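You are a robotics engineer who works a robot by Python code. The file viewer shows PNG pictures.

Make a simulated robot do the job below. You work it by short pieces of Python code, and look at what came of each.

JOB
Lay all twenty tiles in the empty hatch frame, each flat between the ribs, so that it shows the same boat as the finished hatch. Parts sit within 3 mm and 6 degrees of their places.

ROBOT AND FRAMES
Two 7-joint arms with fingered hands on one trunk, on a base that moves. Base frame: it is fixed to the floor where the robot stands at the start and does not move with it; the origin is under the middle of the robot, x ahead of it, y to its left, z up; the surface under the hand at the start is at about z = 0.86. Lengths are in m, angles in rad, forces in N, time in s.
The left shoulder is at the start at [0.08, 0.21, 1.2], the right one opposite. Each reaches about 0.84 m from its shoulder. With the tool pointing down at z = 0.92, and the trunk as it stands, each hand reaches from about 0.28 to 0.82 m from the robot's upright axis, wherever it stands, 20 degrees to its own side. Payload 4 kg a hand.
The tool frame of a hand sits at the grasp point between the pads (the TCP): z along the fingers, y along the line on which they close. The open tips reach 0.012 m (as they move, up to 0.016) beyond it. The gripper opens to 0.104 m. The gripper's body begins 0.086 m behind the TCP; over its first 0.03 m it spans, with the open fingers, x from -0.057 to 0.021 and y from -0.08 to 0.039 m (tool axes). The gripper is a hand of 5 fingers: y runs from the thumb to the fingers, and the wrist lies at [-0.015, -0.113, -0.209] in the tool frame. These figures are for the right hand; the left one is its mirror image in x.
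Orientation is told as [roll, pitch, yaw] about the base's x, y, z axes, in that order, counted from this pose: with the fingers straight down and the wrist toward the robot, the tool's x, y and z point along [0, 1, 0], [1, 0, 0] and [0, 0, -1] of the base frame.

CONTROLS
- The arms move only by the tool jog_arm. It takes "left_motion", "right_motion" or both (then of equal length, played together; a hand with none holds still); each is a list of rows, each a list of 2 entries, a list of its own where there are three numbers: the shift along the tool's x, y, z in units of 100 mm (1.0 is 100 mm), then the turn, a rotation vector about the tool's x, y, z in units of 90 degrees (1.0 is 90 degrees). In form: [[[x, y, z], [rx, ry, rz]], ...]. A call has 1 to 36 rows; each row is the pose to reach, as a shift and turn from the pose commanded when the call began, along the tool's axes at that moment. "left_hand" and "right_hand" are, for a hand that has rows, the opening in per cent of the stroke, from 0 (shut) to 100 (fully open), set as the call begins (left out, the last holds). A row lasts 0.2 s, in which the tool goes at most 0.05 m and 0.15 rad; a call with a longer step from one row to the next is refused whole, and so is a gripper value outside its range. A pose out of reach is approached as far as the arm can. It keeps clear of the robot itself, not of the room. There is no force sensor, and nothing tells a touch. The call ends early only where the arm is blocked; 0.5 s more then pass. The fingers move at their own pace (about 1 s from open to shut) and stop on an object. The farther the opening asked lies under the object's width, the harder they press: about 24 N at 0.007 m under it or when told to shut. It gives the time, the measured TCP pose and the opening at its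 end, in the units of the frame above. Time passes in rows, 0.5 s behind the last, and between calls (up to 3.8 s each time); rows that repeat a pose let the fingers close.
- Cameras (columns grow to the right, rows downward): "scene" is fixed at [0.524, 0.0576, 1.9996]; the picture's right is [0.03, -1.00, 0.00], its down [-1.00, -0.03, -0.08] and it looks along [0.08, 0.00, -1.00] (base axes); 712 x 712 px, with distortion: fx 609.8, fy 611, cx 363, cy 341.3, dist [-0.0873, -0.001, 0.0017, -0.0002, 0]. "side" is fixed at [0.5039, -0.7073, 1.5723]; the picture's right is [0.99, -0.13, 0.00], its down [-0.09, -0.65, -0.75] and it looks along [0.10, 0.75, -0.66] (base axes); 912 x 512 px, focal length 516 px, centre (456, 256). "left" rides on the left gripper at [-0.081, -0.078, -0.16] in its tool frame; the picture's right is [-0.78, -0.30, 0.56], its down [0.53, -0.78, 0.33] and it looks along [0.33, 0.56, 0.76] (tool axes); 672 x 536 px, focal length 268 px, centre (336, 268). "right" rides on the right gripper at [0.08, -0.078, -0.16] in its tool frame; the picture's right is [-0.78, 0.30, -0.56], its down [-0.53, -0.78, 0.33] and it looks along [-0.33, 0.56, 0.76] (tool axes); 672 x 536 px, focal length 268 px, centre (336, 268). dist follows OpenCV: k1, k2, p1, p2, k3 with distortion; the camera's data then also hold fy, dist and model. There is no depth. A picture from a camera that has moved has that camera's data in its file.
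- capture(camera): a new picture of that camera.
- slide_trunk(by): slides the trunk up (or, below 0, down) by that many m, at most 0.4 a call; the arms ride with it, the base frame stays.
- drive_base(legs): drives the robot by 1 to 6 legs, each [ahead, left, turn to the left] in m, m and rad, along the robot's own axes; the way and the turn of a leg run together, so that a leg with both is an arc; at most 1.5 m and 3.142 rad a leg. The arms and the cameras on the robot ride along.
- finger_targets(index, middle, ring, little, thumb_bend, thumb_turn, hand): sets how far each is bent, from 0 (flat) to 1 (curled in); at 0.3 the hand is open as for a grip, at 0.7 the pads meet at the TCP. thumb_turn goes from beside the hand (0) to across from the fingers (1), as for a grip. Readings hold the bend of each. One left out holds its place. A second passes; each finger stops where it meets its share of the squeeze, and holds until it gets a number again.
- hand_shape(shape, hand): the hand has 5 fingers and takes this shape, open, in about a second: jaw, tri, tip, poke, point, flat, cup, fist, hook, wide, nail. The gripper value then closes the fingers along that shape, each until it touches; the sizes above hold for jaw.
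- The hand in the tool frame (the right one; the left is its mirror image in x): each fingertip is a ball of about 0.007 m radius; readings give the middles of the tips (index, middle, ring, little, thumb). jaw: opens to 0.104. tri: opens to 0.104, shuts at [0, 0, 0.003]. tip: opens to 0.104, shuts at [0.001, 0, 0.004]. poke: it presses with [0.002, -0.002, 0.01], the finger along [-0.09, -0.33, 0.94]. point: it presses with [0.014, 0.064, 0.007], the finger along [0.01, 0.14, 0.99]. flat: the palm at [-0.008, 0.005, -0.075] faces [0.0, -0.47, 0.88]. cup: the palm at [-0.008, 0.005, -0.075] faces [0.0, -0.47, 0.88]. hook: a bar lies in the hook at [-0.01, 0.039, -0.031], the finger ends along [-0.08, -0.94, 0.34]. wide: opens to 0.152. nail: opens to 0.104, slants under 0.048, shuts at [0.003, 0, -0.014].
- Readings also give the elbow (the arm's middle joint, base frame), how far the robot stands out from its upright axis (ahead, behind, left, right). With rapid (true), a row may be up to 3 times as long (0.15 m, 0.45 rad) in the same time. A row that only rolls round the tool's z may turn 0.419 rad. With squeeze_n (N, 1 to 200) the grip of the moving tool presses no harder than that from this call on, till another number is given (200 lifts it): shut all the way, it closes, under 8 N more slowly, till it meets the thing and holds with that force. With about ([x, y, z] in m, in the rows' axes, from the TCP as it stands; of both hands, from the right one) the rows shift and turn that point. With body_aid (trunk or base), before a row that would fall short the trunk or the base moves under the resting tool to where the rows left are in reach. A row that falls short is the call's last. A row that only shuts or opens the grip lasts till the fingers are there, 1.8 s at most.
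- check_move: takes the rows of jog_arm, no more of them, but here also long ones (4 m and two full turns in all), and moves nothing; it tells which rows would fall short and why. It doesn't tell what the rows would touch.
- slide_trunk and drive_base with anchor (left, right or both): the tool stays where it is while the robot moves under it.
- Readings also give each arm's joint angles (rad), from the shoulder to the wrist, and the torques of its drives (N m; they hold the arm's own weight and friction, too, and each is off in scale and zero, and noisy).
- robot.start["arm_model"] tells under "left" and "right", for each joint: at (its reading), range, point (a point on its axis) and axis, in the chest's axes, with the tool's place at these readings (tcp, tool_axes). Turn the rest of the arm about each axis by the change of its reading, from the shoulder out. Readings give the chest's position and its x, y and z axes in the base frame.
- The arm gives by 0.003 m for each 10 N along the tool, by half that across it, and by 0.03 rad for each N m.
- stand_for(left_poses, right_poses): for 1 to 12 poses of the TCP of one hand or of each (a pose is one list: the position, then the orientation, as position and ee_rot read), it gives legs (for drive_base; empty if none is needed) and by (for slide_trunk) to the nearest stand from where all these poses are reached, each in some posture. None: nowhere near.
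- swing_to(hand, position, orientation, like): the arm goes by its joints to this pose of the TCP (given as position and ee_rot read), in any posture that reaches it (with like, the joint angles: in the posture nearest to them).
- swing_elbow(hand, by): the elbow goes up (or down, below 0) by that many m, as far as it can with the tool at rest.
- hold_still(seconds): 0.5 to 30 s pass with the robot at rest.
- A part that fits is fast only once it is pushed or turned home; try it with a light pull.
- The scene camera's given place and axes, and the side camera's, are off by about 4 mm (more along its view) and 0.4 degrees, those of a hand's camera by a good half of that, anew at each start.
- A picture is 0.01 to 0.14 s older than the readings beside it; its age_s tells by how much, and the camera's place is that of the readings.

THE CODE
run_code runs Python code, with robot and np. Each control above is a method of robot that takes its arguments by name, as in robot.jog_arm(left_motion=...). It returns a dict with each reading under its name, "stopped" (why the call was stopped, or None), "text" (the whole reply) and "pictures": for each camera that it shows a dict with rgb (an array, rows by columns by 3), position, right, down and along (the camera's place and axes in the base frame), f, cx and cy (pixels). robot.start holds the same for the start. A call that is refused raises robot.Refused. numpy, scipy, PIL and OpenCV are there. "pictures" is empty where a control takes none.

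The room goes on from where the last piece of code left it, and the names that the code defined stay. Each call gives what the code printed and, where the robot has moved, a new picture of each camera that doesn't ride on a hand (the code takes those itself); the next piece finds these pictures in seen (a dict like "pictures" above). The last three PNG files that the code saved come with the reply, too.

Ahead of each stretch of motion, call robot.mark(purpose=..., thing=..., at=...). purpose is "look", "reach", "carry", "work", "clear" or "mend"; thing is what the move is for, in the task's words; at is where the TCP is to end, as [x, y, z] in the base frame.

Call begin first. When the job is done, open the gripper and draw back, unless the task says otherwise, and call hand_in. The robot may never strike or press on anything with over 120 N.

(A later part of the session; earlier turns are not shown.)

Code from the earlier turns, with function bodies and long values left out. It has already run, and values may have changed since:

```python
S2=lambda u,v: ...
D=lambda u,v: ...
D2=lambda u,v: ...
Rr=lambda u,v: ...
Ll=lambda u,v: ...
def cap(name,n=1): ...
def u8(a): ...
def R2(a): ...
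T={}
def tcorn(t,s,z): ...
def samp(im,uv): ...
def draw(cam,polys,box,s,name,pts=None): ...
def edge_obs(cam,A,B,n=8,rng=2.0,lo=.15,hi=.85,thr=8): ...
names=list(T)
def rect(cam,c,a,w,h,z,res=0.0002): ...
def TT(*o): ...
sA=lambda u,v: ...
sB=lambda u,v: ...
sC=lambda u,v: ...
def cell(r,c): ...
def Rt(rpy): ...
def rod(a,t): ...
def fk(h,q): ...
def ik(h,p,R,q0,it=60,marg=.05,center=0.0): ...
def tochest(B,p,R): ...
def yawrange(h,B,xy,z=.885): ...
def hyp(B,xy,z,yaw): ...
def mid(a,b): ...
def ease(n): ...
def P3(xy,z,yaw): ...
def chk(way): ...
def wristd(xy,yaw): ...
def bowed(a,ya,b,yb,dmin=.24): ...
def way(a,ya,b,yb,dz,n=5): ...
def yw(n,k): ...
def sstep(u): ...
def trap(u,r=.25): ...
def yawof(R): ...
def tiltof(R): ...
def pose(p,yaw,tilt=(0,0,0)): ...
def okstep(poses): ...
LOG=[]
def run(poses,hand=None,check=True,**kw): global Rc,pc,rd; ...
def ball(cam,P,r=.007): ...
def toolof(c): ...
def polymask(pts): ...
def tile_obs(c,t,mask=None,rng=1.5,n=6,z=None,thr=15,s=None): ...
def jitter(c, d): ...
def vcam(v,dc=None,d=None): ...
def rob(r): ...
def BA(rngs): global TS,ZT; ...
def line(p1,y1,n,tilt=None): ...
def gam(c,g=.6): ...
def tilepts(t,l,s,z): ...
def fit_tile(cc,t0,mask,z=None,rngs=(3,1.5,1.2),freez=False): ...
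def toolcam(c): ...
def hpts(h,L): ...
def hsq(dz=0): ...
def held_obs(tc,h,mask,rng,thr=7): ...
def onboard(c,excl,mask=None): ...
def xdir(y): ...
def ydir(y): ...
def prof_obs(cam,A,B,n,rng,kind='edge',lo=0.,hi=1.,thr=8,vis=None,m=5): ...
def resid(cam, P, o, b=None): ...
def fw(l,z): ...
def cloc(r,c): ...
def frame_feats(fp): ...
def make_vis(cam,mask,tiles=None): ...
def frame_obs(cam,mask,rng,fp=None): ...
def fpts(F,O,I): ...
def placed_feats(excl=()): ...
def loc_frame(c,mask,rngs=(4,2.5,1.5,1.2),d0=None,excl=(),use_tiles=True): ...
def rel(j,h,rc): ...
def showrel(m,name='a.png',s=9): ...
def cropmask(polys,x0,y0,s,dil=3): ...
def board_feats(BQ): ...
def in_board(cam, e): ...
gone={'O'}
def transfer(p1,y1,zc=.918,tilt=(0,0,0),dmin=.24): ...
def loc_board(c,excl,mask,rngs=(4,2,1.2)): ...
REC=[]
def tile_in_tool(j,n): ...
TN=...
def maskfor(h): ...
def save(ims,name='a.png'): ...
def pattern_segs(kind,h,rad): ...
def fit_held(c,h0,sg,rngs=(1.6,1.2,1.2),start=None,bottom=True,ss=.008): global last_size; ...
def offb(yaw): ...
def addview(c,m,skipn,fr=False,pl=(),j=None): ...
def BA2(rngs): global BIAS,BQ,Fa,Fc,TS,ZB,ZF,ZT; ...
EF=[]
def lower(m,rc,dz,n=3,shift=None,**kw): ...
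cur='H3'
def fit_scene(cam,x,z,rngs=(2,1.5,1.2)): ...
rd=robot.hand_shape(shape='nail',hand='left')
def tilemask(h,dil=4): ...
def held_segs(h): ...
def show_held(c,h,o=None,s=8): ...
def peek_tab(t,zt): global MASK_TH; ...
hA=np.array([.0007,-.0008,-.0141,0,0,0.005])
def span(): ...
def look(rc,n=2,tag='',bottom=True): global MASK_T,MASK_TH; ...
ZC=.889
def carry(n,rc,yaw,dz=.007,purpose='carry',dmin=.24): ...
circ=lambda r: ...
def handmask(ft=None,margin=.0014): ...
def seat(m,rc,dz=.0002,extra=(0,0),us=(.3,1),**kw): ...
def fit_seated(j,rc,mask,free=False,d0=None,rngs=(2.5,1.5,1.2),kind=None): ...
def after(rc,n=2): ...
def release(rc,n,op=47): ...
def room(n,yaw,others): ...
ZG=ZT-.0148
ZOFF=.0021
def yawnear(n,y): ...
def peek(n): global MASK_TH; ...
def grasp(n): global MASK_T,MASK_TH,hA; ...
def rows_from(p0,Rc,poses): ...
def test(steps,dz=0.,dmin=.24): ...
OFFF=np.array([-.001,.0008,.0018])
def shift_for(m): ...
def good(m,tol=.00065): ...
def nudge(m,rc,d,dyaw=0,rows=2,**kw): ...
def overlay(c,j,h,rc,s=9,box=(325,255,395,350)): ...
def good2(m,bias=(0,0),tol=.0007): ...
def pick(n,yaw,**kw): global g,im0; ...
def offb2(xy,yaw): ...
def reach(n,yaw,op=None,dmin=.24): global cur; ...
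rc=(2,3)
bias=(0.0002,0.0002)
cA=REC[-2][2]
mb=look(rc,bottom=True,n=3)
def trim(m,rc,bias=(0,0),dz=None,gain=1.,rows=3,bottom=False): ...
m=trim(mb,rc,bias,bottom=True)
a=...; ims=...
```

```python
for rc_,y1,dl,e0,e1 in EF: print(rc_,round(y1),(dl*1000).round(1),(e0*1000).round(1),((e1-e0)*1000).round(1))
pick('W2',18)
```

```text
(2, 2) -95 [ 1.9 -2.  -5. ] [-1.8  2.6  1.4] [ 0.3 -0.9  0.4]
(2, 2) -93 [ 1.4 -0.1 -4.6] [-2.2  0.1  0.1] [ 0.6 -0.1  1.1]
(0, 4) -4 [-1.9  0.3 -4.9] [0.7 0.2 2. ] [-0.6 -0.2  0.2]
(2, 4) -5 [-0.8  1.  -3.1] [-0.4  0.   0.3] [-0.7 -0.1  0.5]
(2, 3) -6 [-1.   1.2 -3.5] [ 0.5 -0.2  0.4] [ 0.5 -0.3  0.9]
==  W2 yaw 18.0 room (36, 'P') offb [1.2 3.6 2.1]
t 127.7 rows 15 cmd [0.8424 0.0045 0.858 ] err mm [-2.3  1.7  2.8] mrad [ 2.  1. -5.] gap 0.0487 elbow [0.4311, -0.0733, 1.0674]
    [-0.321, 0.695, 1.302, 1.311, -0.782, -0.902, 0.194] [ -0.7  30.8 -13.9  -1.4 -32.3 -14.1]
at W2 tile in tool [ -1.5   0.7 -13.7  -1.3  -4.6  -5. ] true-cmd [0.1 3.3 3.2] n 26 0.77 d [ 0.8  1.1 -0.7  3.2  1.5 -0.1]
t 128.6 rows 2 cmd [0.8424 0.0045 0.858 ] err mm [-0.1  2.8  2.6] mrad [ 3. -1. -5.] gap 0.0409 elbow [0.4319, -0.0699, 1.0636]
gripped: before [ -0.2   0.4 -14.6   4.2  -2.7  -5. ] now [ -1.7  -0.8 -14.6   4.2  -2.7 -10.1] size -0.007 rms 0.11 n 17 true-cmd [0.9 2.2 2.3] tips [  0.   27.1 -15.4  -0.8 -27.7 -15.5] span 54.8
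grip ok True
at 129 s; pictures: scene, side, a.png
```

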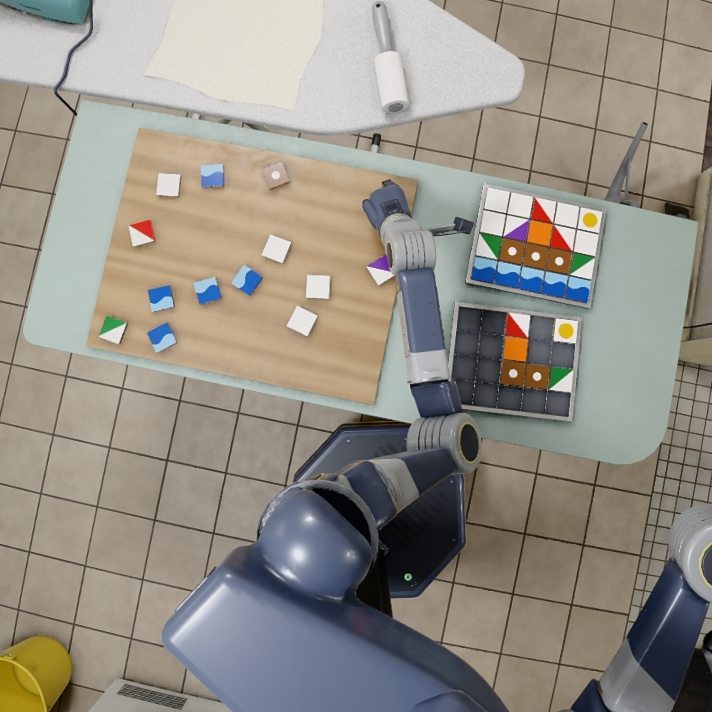

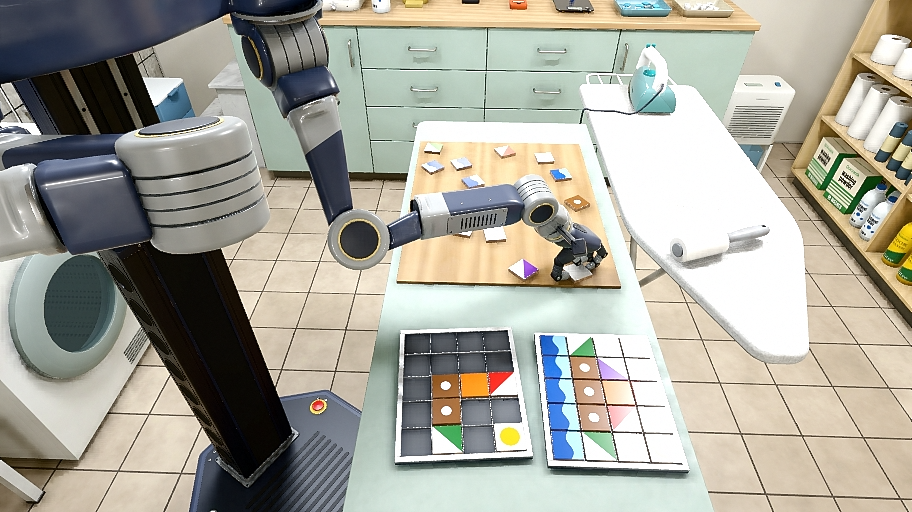

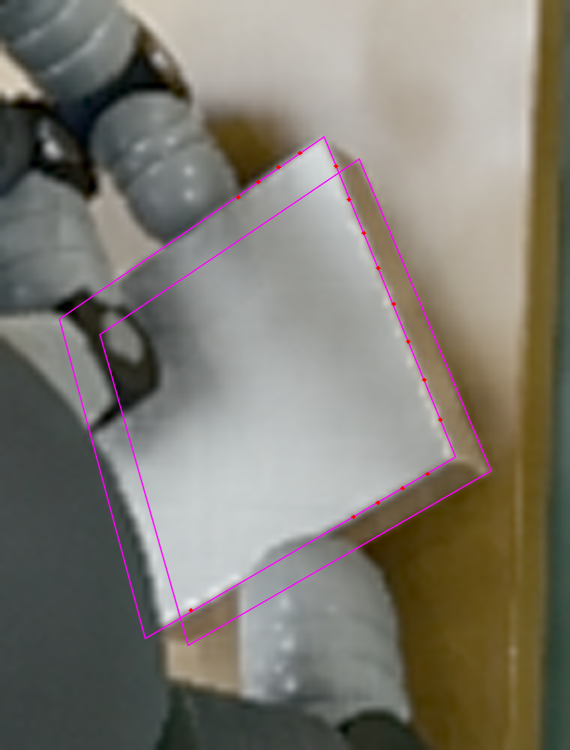

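```python
print(OFFF)
def place(n,rc,yaw,bias=(0.0001,0.0002),hover=.0065,dz=.0024,bottom=False,ntrim=1,**kw):
    global m,a,OFFF
    OFFF=np.array([.0005,-.0002,.001]) if yaw>-50 else np.array([-.0016,.001,.0008])
    m=carry(n,rc,yaw,dz=hover,**kw); ims=[m['im']]
    if np.abs(m['l']).max()>.005 or abs(m['dy'])>5 or m['inf']['mad']>.35 or m['inf']['n']<30: print('CHECK'); save(ims); return False
    m['l']=m['l']-np.array(bias)
    m=lower(m,rc,dz,shift=np.array([-.0001,-.0002,.0006]),bottom=bottom)
    for k in range(ntrim):
        if good2(m,bias): break
        m=trim(m,rc,bias,bottom=bottom)
    ims+=[overlay(m['c'],m['j'],m['h'],rc,s=7)]
    ok=good2(m,bias)
    if ok: a=release(rc,n); ims=ims[1:]+[a['im']]
    save(ims); print('released',ok); return ok
place('W2',(0,3),-5,bias=(0,.0002))
```

```text
[-0.001   0.0008  0.0018]
t 131.7 rows 14 cmd [ 0.6407 -0.277   0.867 ] err mm [-3.2  0.9  0.6] mrad [4. 3. 1.] gap 0.0378 elbow [0.2839, -0.0707, 1.0633]
   span 53.0 [-1.136, 0.681, 1.262, 1.328, -1.035, -1.045, 0.689] [ -2.   26.  -13.5  -1.  -27.  -15. ]
 held [ -1.9  -0.9 -14.5   9.3   3.3  -4.9] size -0.003 rms 0.14 n 28 | frame n 98 mad 0.29 true-cmd [0.1 0.8 0.7] | off [-0.65  0.79] dz 6.1 yaw -0.21 tilt [0.5 0.6]
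t 132.6 rows 3 cmd [ 0.6414 -0.2774  0.8627] err mm [-2.3  1.7  0.4] mrad [ 2.  2. -3.] gap 0.0378 elbow [0.2853, -0.0709, 1.0635]
 held [ -1.8  -0.9 -14.5   4.3   3.4  -7.5] size -0.001 rms 0.09 n 15 | frame n 95 mad 0.24 true-cmd [-0.8  1.   0.8] | off [-0.82  0.61] dz 1.9 yaw 0.04 tilt [0.4 0.2]
   asked [ 0.7 -0.4 -4.3] got [-0.2 -0.3 -4.3] [-1.133, 0.675, 1.262, 1.318, -1.035, -1.037, 0.7]
t 133.2 rows 3 cmd [ 0.6422 -0.2779  0.8627] err mm [-1.4  0.9  1.1] mrad [ 2.  2. -2.] gap 0.0378 elbow [0.2852, -0.0739, 1.0642]
 held [ -1.8  -1.  -14.5   7.6   9.2 -10.8] size -0.002 rms 0.06 n 16 | frame n 94 mad 0.24 true-cmd [0.1 0.3 0.7] | off [ 0.81 -0.29] dz 1.8 yaw 0.21 tilt [0.7 0.3]
   asked [ 0.8181 -0.4111  0.    ] got [ 1.7 -1.1 -0.1]
released False
at 133 s; pictures: scene, side, a.png
```

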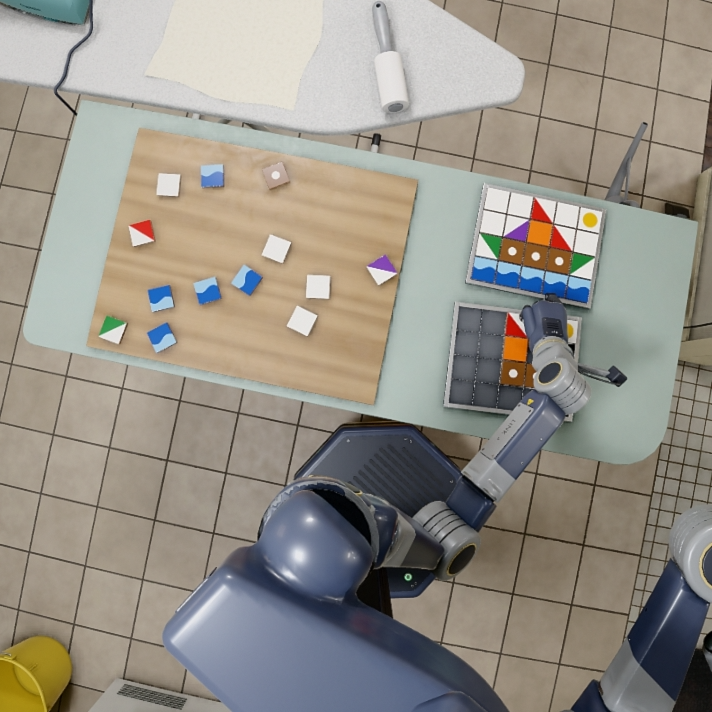

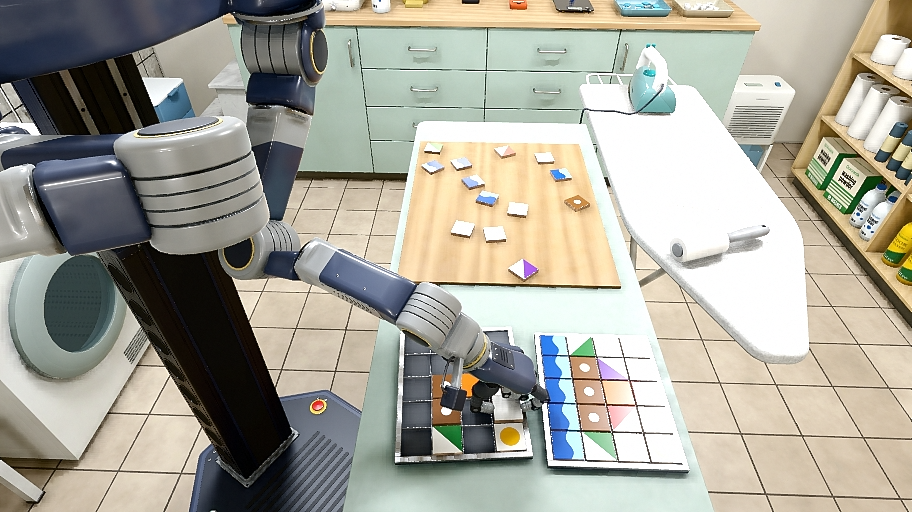

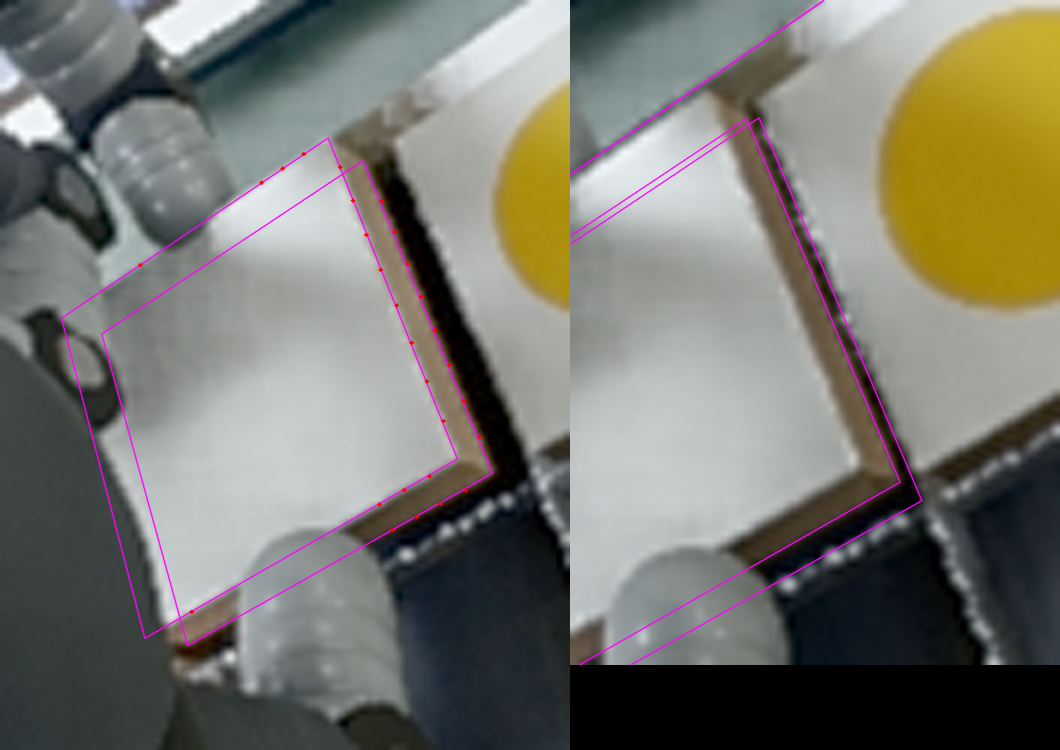

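```python
rc=(0,3); bias=(0,.0002)
m=trim(m,rc,bias,gain=.65)
ims=[overlay(m['c'],m['j'],m['h'],rc,s=7)]
if good2(m,bias,.00075):
    a=release(rc,'W2'); ims+=[a['im']]
save(ims)
```

```text
t 133.9 rows 3 cmd [ 0.6417 -0.2776  0.8627] err mm [-2.6  1.8  2. ] mrad [2. 3. 1.] gap 0.0378 elbow [0.284, -0.0684, 1.06]
 held [ -1.8  -0.9 -14.5   6.7   8.2 -10.3] size -0.002 rms 0.07 n 16 | frame n 93 mad 0.24 true-cmd [-0.4  0.7  1.1] | off [-0.13  0.26] dz 2.2 yaw 0.11 tilt [0.6 0.3]
   asked [-0.5244  0.3217  0.    ] got [-1.   0.7  0.4]
t 135.1 rows 1 cmd [ 0.6417 -0.2776  0.8627] err mm [-2.5  1.4  3.7] mrad [ 2. -0.  3.] gap 0.0489 elbow [0.2832, -0.0691, 1.0625]
   tips [ -0.8  31.3 -13.7  -0.5 -32.1 -14. ]
seated fit: off [0.04 0.35] yaw 0.55 size -0.004 rms 0.15 n 21 | free: off [0.21 0.59] dz -0.30 tilt [0.3 0.3] rms 0.08 | frame 98 0.29 [-0.6  0.5  1.9]
at 135 s; pictures: scene, side, a.png
```

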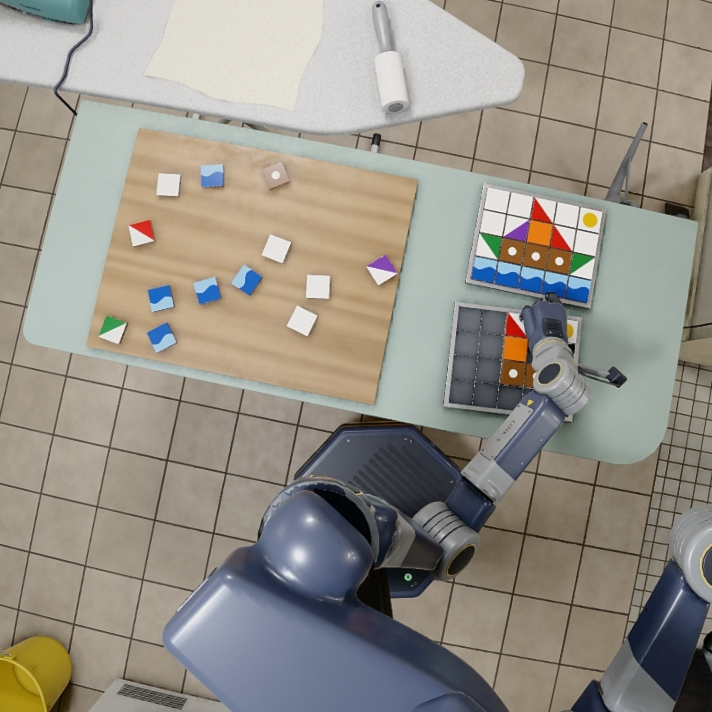

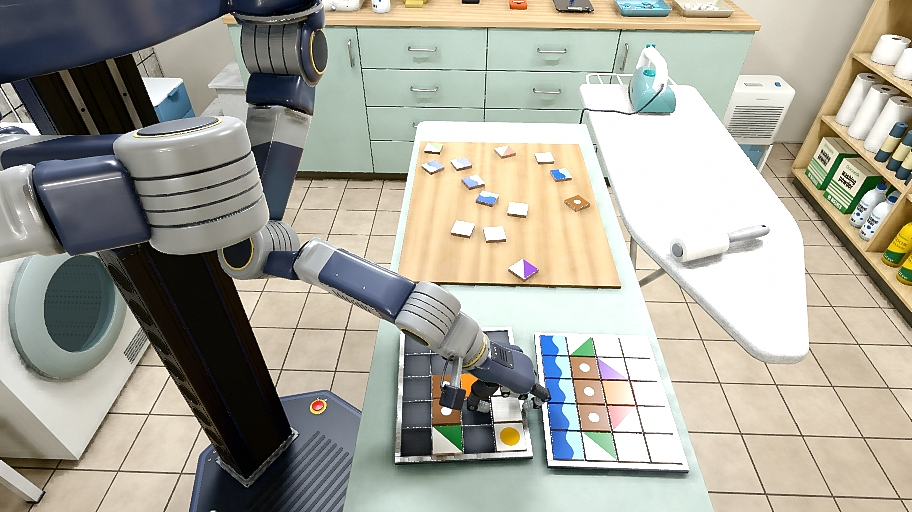

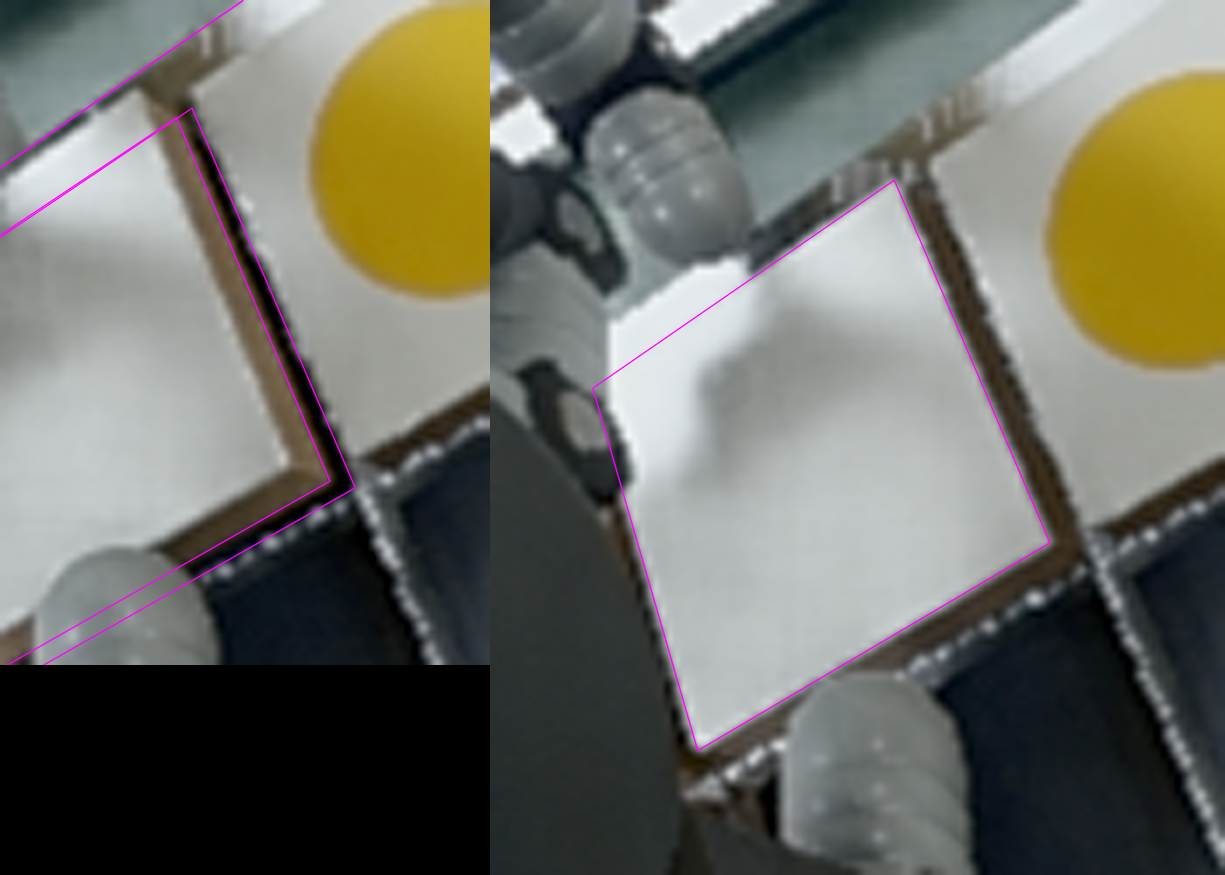

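```python
def trim(m,rc,bias=(0,0),dz=None,gain=.68,rows=3,bottom=False):
    d=-(m['l']-np.array(bias))*gain
    return nudge(m,rc,[d[0],d[1],0 if dz is None else dz-m['dz']],-m['dy']*.8,rows=rows,bottom=bottom)
pick('H1',23)
```

```text
==  H1 yaw 23.3 room (73, 'W3') offb [3.  2.1 2.1]
t 138.9 rows 18 cmd [0.9132 0.2347 0.858 ] err mm [-1.9  3.7  5. ] mrad [ 4. -0. -1.] gap 0.0489 elbow [0.5616, 0.0275, 1.0948]
    [0.459, 0.845, 1.152, 0.972, -0.599, -0.813, -0.269] [ -1.   30.7 -12.8   0.8 -32.  -13.5]
at H1 tile in tool [ -4.7   1.  -12.3   3.7  -5.7  -2.9] true-cmd [0.4 4.6 4.6] n 7 0.90 d [ 0.1 -0.   0.   0.4 -0.1 -0.8]
t 139.8 rows 2 cmd [0.9132 0.2347 0.858 ] err mm [-0.9  3.1  2.8] mrad [ 4.  1. -1.] gap 0.0405 elbow [0.5616, 0.0275, 1.0948]
gripped: before [ -4.3   1.3 -13.7   1.8  -4.   -1.3] now [ -4.3  -0.2 -13.7   1.8  -4.   18.6] size -0.004 rms 0.35 n 27 true-cmd [0.3 4.  3.2] tips [ -1.9  25.7 -14.4  -1.  -27.6 -14.6] span 53.3
grip ok True
at 140 s; pictures: scene, side, a.png
```

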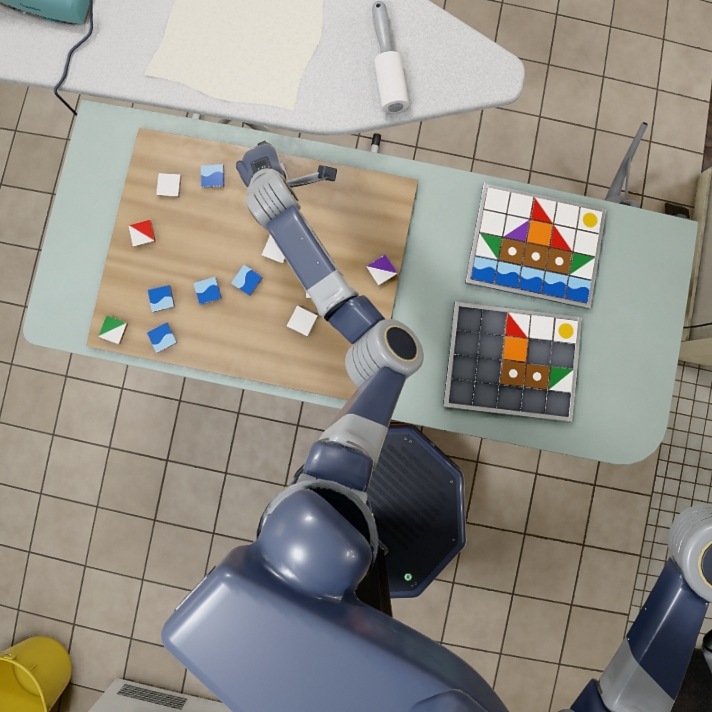

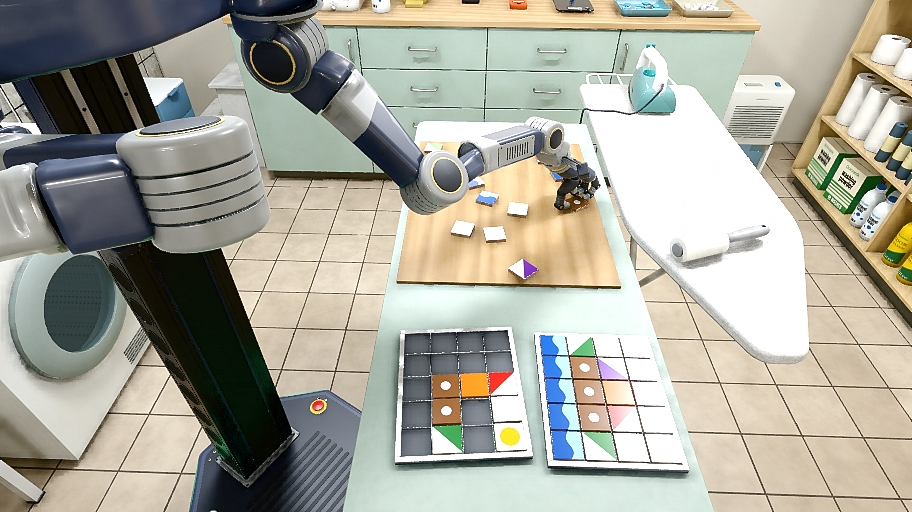

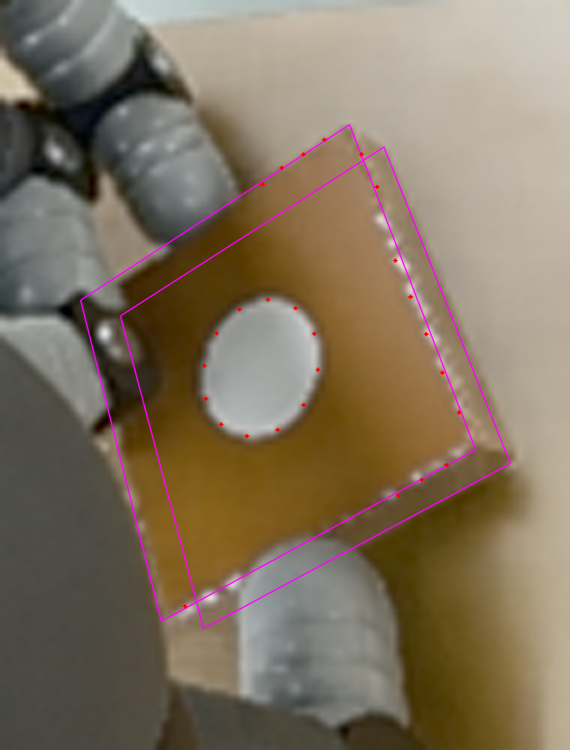

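```python
hA[5]=.005
place('H1',(2,1),-5,bias=(0.0001,.0001),bottom=True,dz=.0026)
```

```text
t 144.3 rows 18 cmd [ 0.5565 -0.1748  0.8679] err mm [-2.2  0.8  2.3] mrad [0. 6. 3.] gap 0.0376 elbow [0.1653, -0.0431, 1.1146]
   span 52.7 [-1.707, 0.88, 1.986, 1.796, -1.068, -0.815, 0.464] [ -2.1  26.  -14.2  -1.3 -26.7 -14.8]
 held [ -5.7  -0.5 -13.6  10.6  13.1   4.5] size 0.007 rms 0.26 n 42 | frame n 160 mad 0.22 true-cmd [-0.6  0.7  2. ] | off [-1.51 -0.48] dz 7.4 yaw 0.13 tilt [0.9 0.8]
t 145.2 rows 3 cmd [ 0.5583 -0.1742  0.8626] err mm [-2.7  1.5  3.7] mrad [0. 6. 5.] gap 0.0376 elbow [0.1635, -0.0412, 1.1123]
 held [ -5.7  -0.6 -13.5  21.7   3.4  -1.9] size 0.007 rms 0.21 n 37 | frame n 156 mad 0.25 true-cmd [-0.2  1.   2.7] | off [0.42 0.58] dz 2.7 yaw 0.50 tilt [0.4 1.5]
   asked [ 1.8  0.6 -5.4] got [ 2.2  1.  -4.6] [-1.703, 0.869, 1.991, 1.784, -1.059, -0.806, 0.464]
t 146.5 rows 1 cmd [ 0.5583 -0.1742  0.8626] err mm [-2.8  1.6  3.6] mrad [0. 6. 5.] gap 0.0487 elbow [0.1635, -0.0412, 1.1123]
   tips [ -0.4  30.5 -14.1  -2.2 -31.5 -14.2]
seated fit: off [-0.17 -0.13] yaw 0.59 size -0.005 rms 0.16 n 35 | free: off [0.65 0.6 ] dz -1.50 tilt [0.5 0.2] rms 0.14 | frame 155 0.25 [-0.1  1.1  2.5]
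released True
at 147 s; pictures: scene, side, a.png
```

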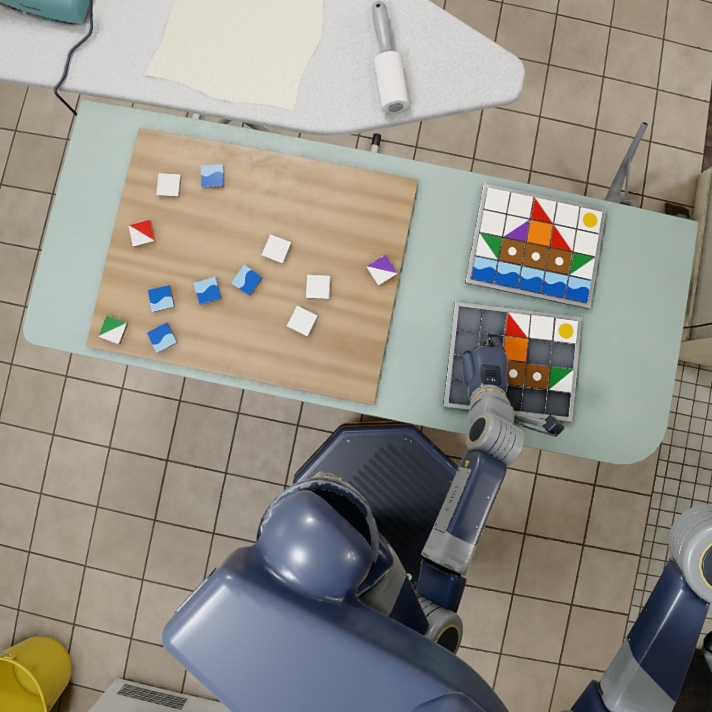

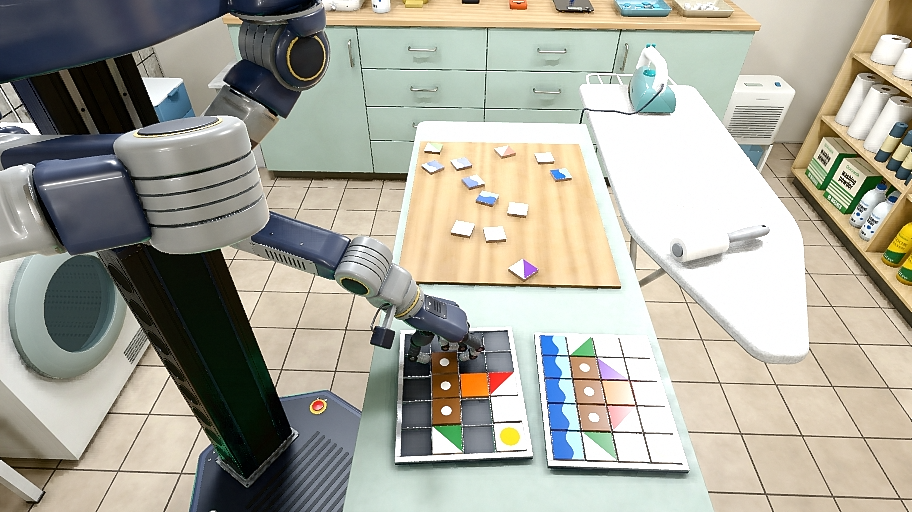

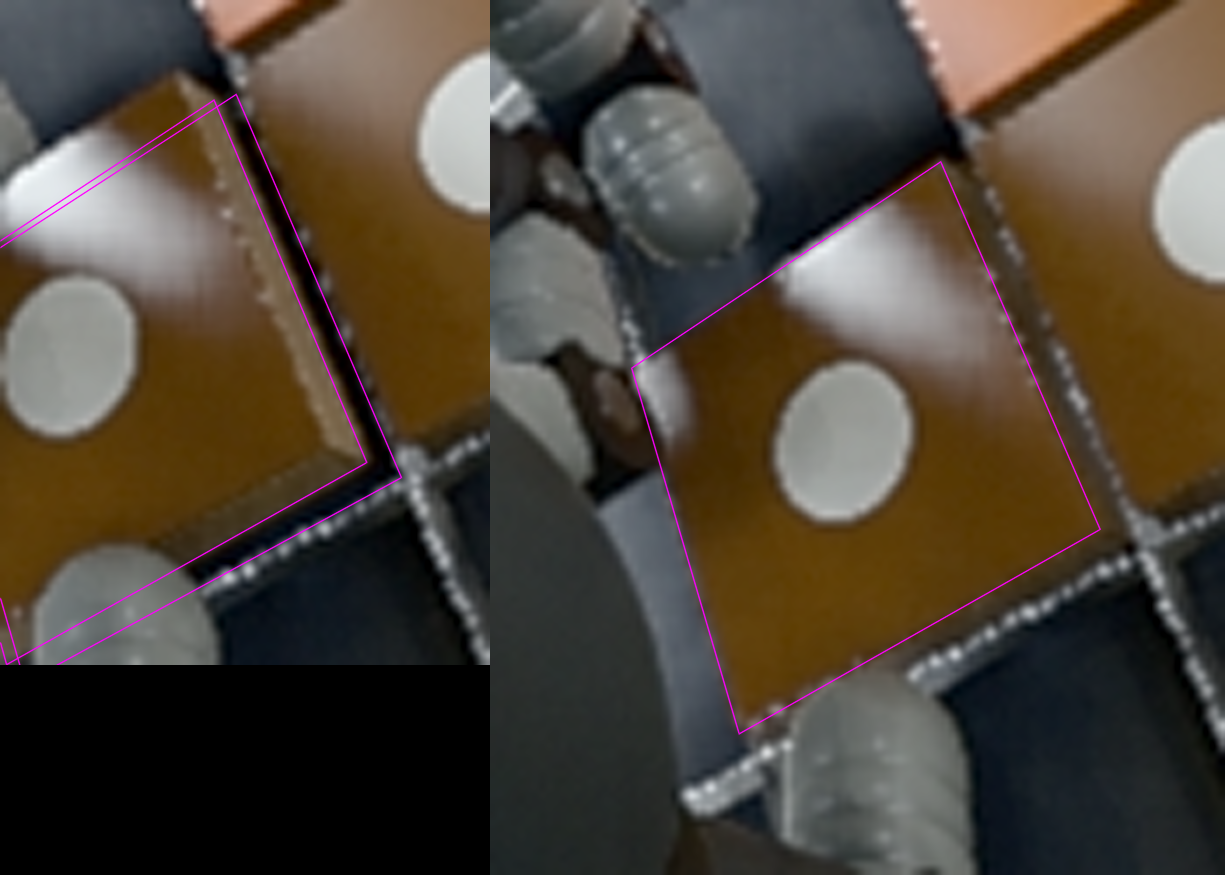

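```python
def reach(n,yaw,op=None,dmin=.24,dzc=0.):
    global cur; cur=n; yaw=yawnear(n,yaw)
    tt=np.r_[T[n][:2]+xdir(yaw)*.0015+ydir(yaw)*.0004,ZG+dzc]
    print('== ',n,'yaw %.1f'%yaw,'room',room(n,yaw,set(names)-gone),'offb',(offb2(tt[:2],yaw)*1000).round(1))
    poses=transfer(tt-offb2(tt[:2],yaw),yaw,zc=ZC,dmin=dmin)
    robot.mark(purpose='reach',thing=TN[n[0]],at=tt.tolist())
    run(poses,hand=op); print('   ',rd['left_joint angles'],np.array(rd['left_fingertips'])[[0,4]].ravel()*1000)
    g=peek(n); REC.append(('reach',len(LOG)-1,g['c'],g['j'])); return g
pick('W1',-2,dzc=-.0006)
```

```text
==  W1 yaw -1.8 room (32, 'R1') offb [2.3 3.  2.1]
t 151.5 rows 21 cmd [0.8909 0.4405 0.8574] err mm [-4.3  4.9  5. ] mrad [ 3. -0.  4.] gap 0.0485 elbow [0.5466, 0.291, 1.1692]
    [-1.689, -1.166, 2.314, 0.049, 1.414, -0.777, -1.068] [ -1.1  32.  -14.1   0.5 -31.8 -14.7]
at W1 tile in tool [ -2.7   4.2 -12.9   4.   -2.8   3. ] true-cmd [-2.2  4.5  4.6] n 30 0.76 d [-0.2  0.2 -0.2 -0.9 -2.3  0.4]
NOT OK at reach
at 151 s; pictures: scene, side, a.png
```

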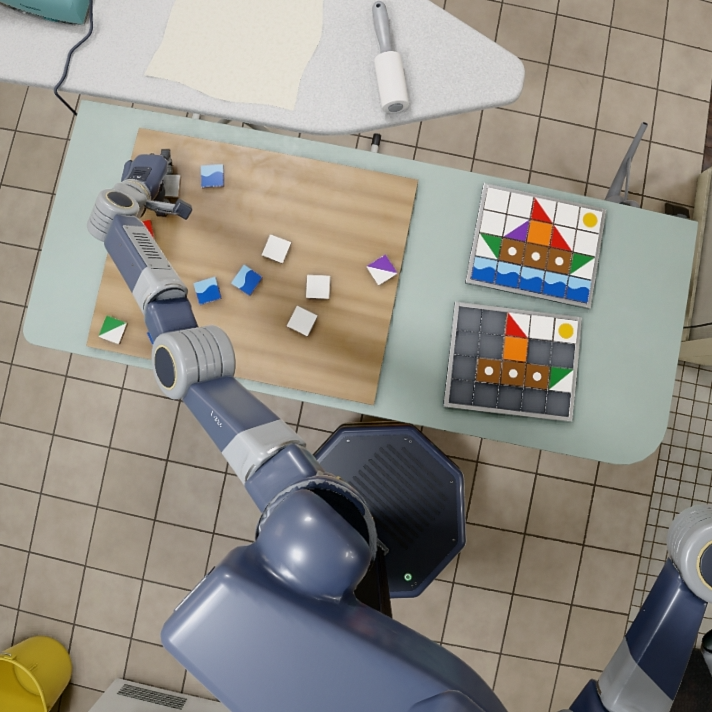

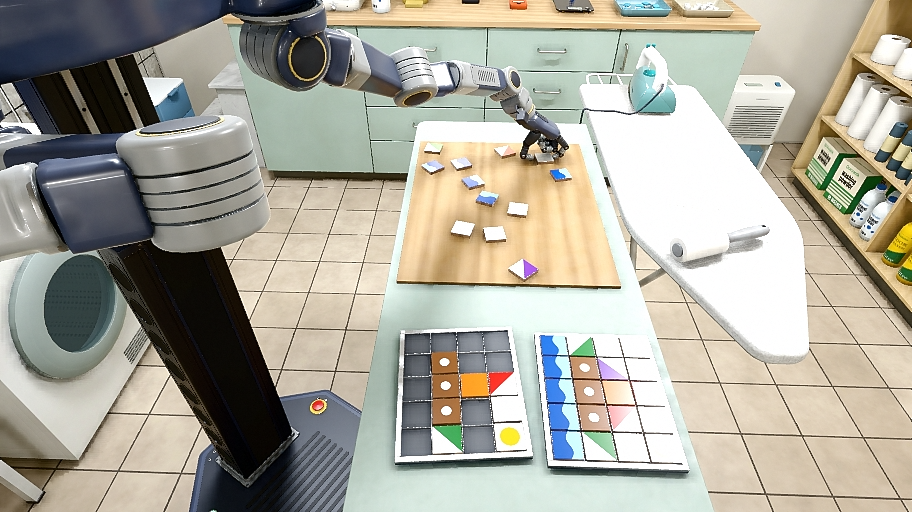

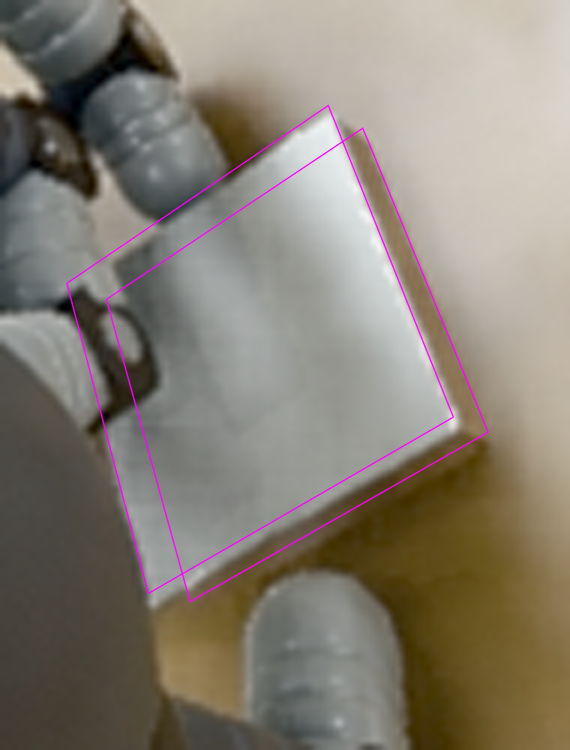

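```python
im0,ok=grasp('W1'); print(ok); save([im0])
print([ (j_['range']) for j_ in robot.start['arm_model']['left']['joints']] if 'joints' in robot.start['arm_model']['left'] else robot.start['arm_model']['left'])
```

```text
t 152.4 rows 2 cmd [0.8909 0.4405 0.8574] err mm [-2.2  4.9  3.5] mrad [ 1. -2.  4.] gap 0.0416 elbow [0.5424, 0.2897, 1.1679]
gripped: before [ -2.5   2.9 -14.4   5.9  -3.5   5.1] now [ -3.3  -0.3 -14.4   5.9  -3.5   7.7] size -0.003 rms 0.08 n 17 true-cmd [-0.8  4.1  3.1] tips [ -0.8  26.5 -15.2  -0.8 -27.5 -14.9] span 54.0
True
{'at': [1.06186, 1.19573, -0.58137, 1.93557, 1.05994, -2.01341, 0.32655], 'range': [[-1.8675, 1.8675], [-1.15192, 2.16421], [-2.56563, 2.56563], [0.03491, 2.56563], [-2.86234, 2.86234], [-2.00713, 2.00713], [-3.00197, 3.00197]], 'point': [[0.0772, 0.208, 0.0706], [0.0774, 0.2081, 0.0006], [0.1183, 0.2813, -0.0322], [0.2011, 0.4521, -0.1242], [0.2288, 0.4089, -0.0406], [0.3153, 0.3495, 0.1343], [0.3575, 0.3496, 0.0785]], 'axis': [[-0.0022, -0.0016, 1.0], [0.8733, -0.4872, 0.0011], [-0.4541, -0.8132, 0.3641], [0.6329, -0.582, -0.5106], [-0.4238, 0.2914, -0.8576], [-0.2558, -0.9468, -0.1954], [-0.6037, -0.0014, 0.7972]], 'slides': [False, False, False, False, False, False, False], 'tcp': [0.4292, 0.3349, -0.0747], 'tool_axes': [[0.0, 1.0, 0.0018], [1.0, 0.0, 0.0023], [0.0023, 0.0018, -1.0]]}
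at 152 s; pictures: scene, side, a.png
```

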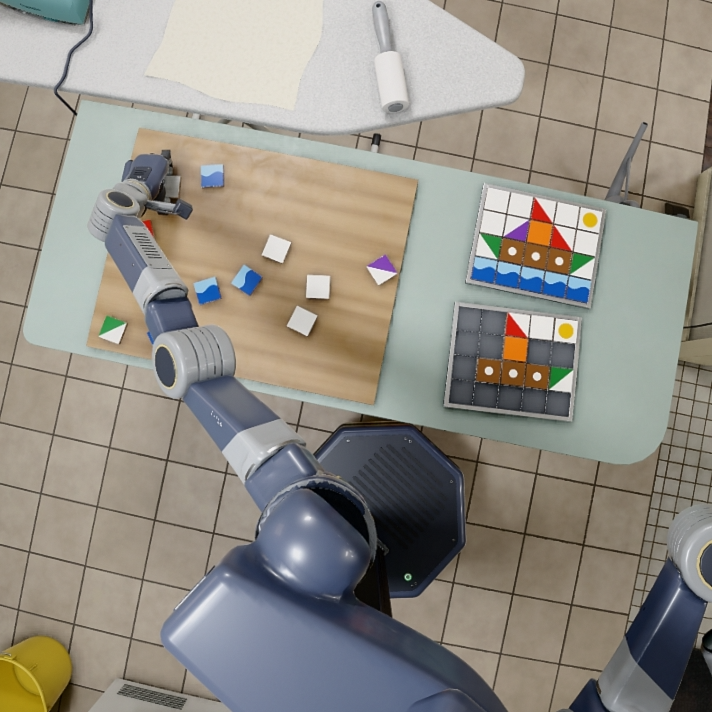

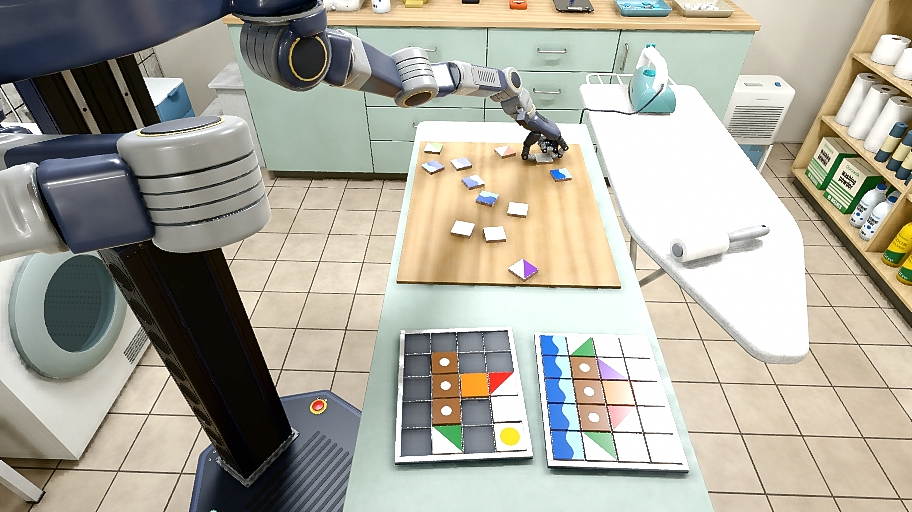

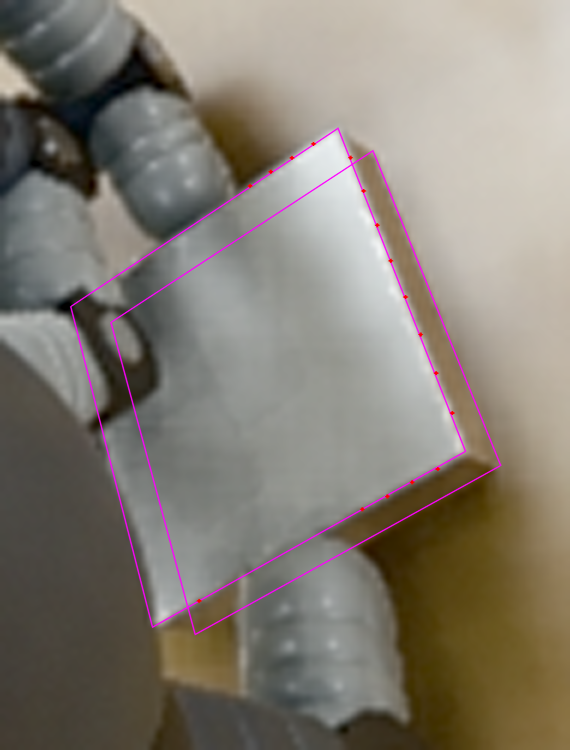

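```python
place('W1',(0,1),-5,bias=(0.0,.0002),hover=.007)
```

```text
t 156.8 rows 20 cmd [ 0.6482 -0.1837  0.8677] err mm [-2.5  2.6  2.7] mrad [ 1. 10.  2.] gap 0.0386 elbow [0.2916, 0.0076, 1.0203]
   span 52.8 [-1.283, 0.393, 1.346, 1.63, -0.726, -1.168, 0.59] [ -1.7  26.2 -14.   -2.  -26.6 -14.7]
 held [ -3.5  -0.6 -14.2  14.3   7.6  12.1] size -0.002 rms 0.14 n 28 | frame n 99 mad 0.19 true-cmd [0.1 2.2 2. ] | off [-0.94  2.17] dz 7.8 yaw -0.13 tilt [0.6 1.2]
t 158.3 rows 3 cmd [ 0.6491 -0.1856  0.8617] err mm [-3.7  1.3  3. ] mrad [ 1.  2. -0.] gap 0.0386 elbow [0.2893, 0.0127, 1.0214]
 held [ -3.5  -0.6 -14.2  12.7  10.6  10.2] size -0.003 rms 0.11 n 16 | frame n 93 mad 0.22 true-cmd [-0.   1.9  2.1] | off [-0.04  0.15] dz 1.9 yaw 0.01 tilt [0.8 0.6]
   asked [ 0.9 -1.8 -6. ] got [ 0.7 -2.2 -5.9] [-1.288, 0.386, 1.346, 1.611, -0.737, -1.148, 0.613]
t 159.5 rows 1 cmd [ 0.6491 -0.1856  0.8617] err mm [-3.   0.9  3.4] mrad [ 2. -2.  2.] gap 0.0478 elbow [0.2919, 0.0093, 1.0229]
   tips [ -0.9  30.  -14.1  -0.7 -30.9 -13.8]
seated fit: off [-0.89 -0.06] yaw 0.19 size -0.006 rms 0.10 n 25 | free: off [-0.52  0.31] dz -0.72 tilt [-0.2  0.2] rms 0.10 | frame 100 0.26 [-1.3  1.4  2.8]
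released True
at 160 s; pictures: scene, side, a.png
```

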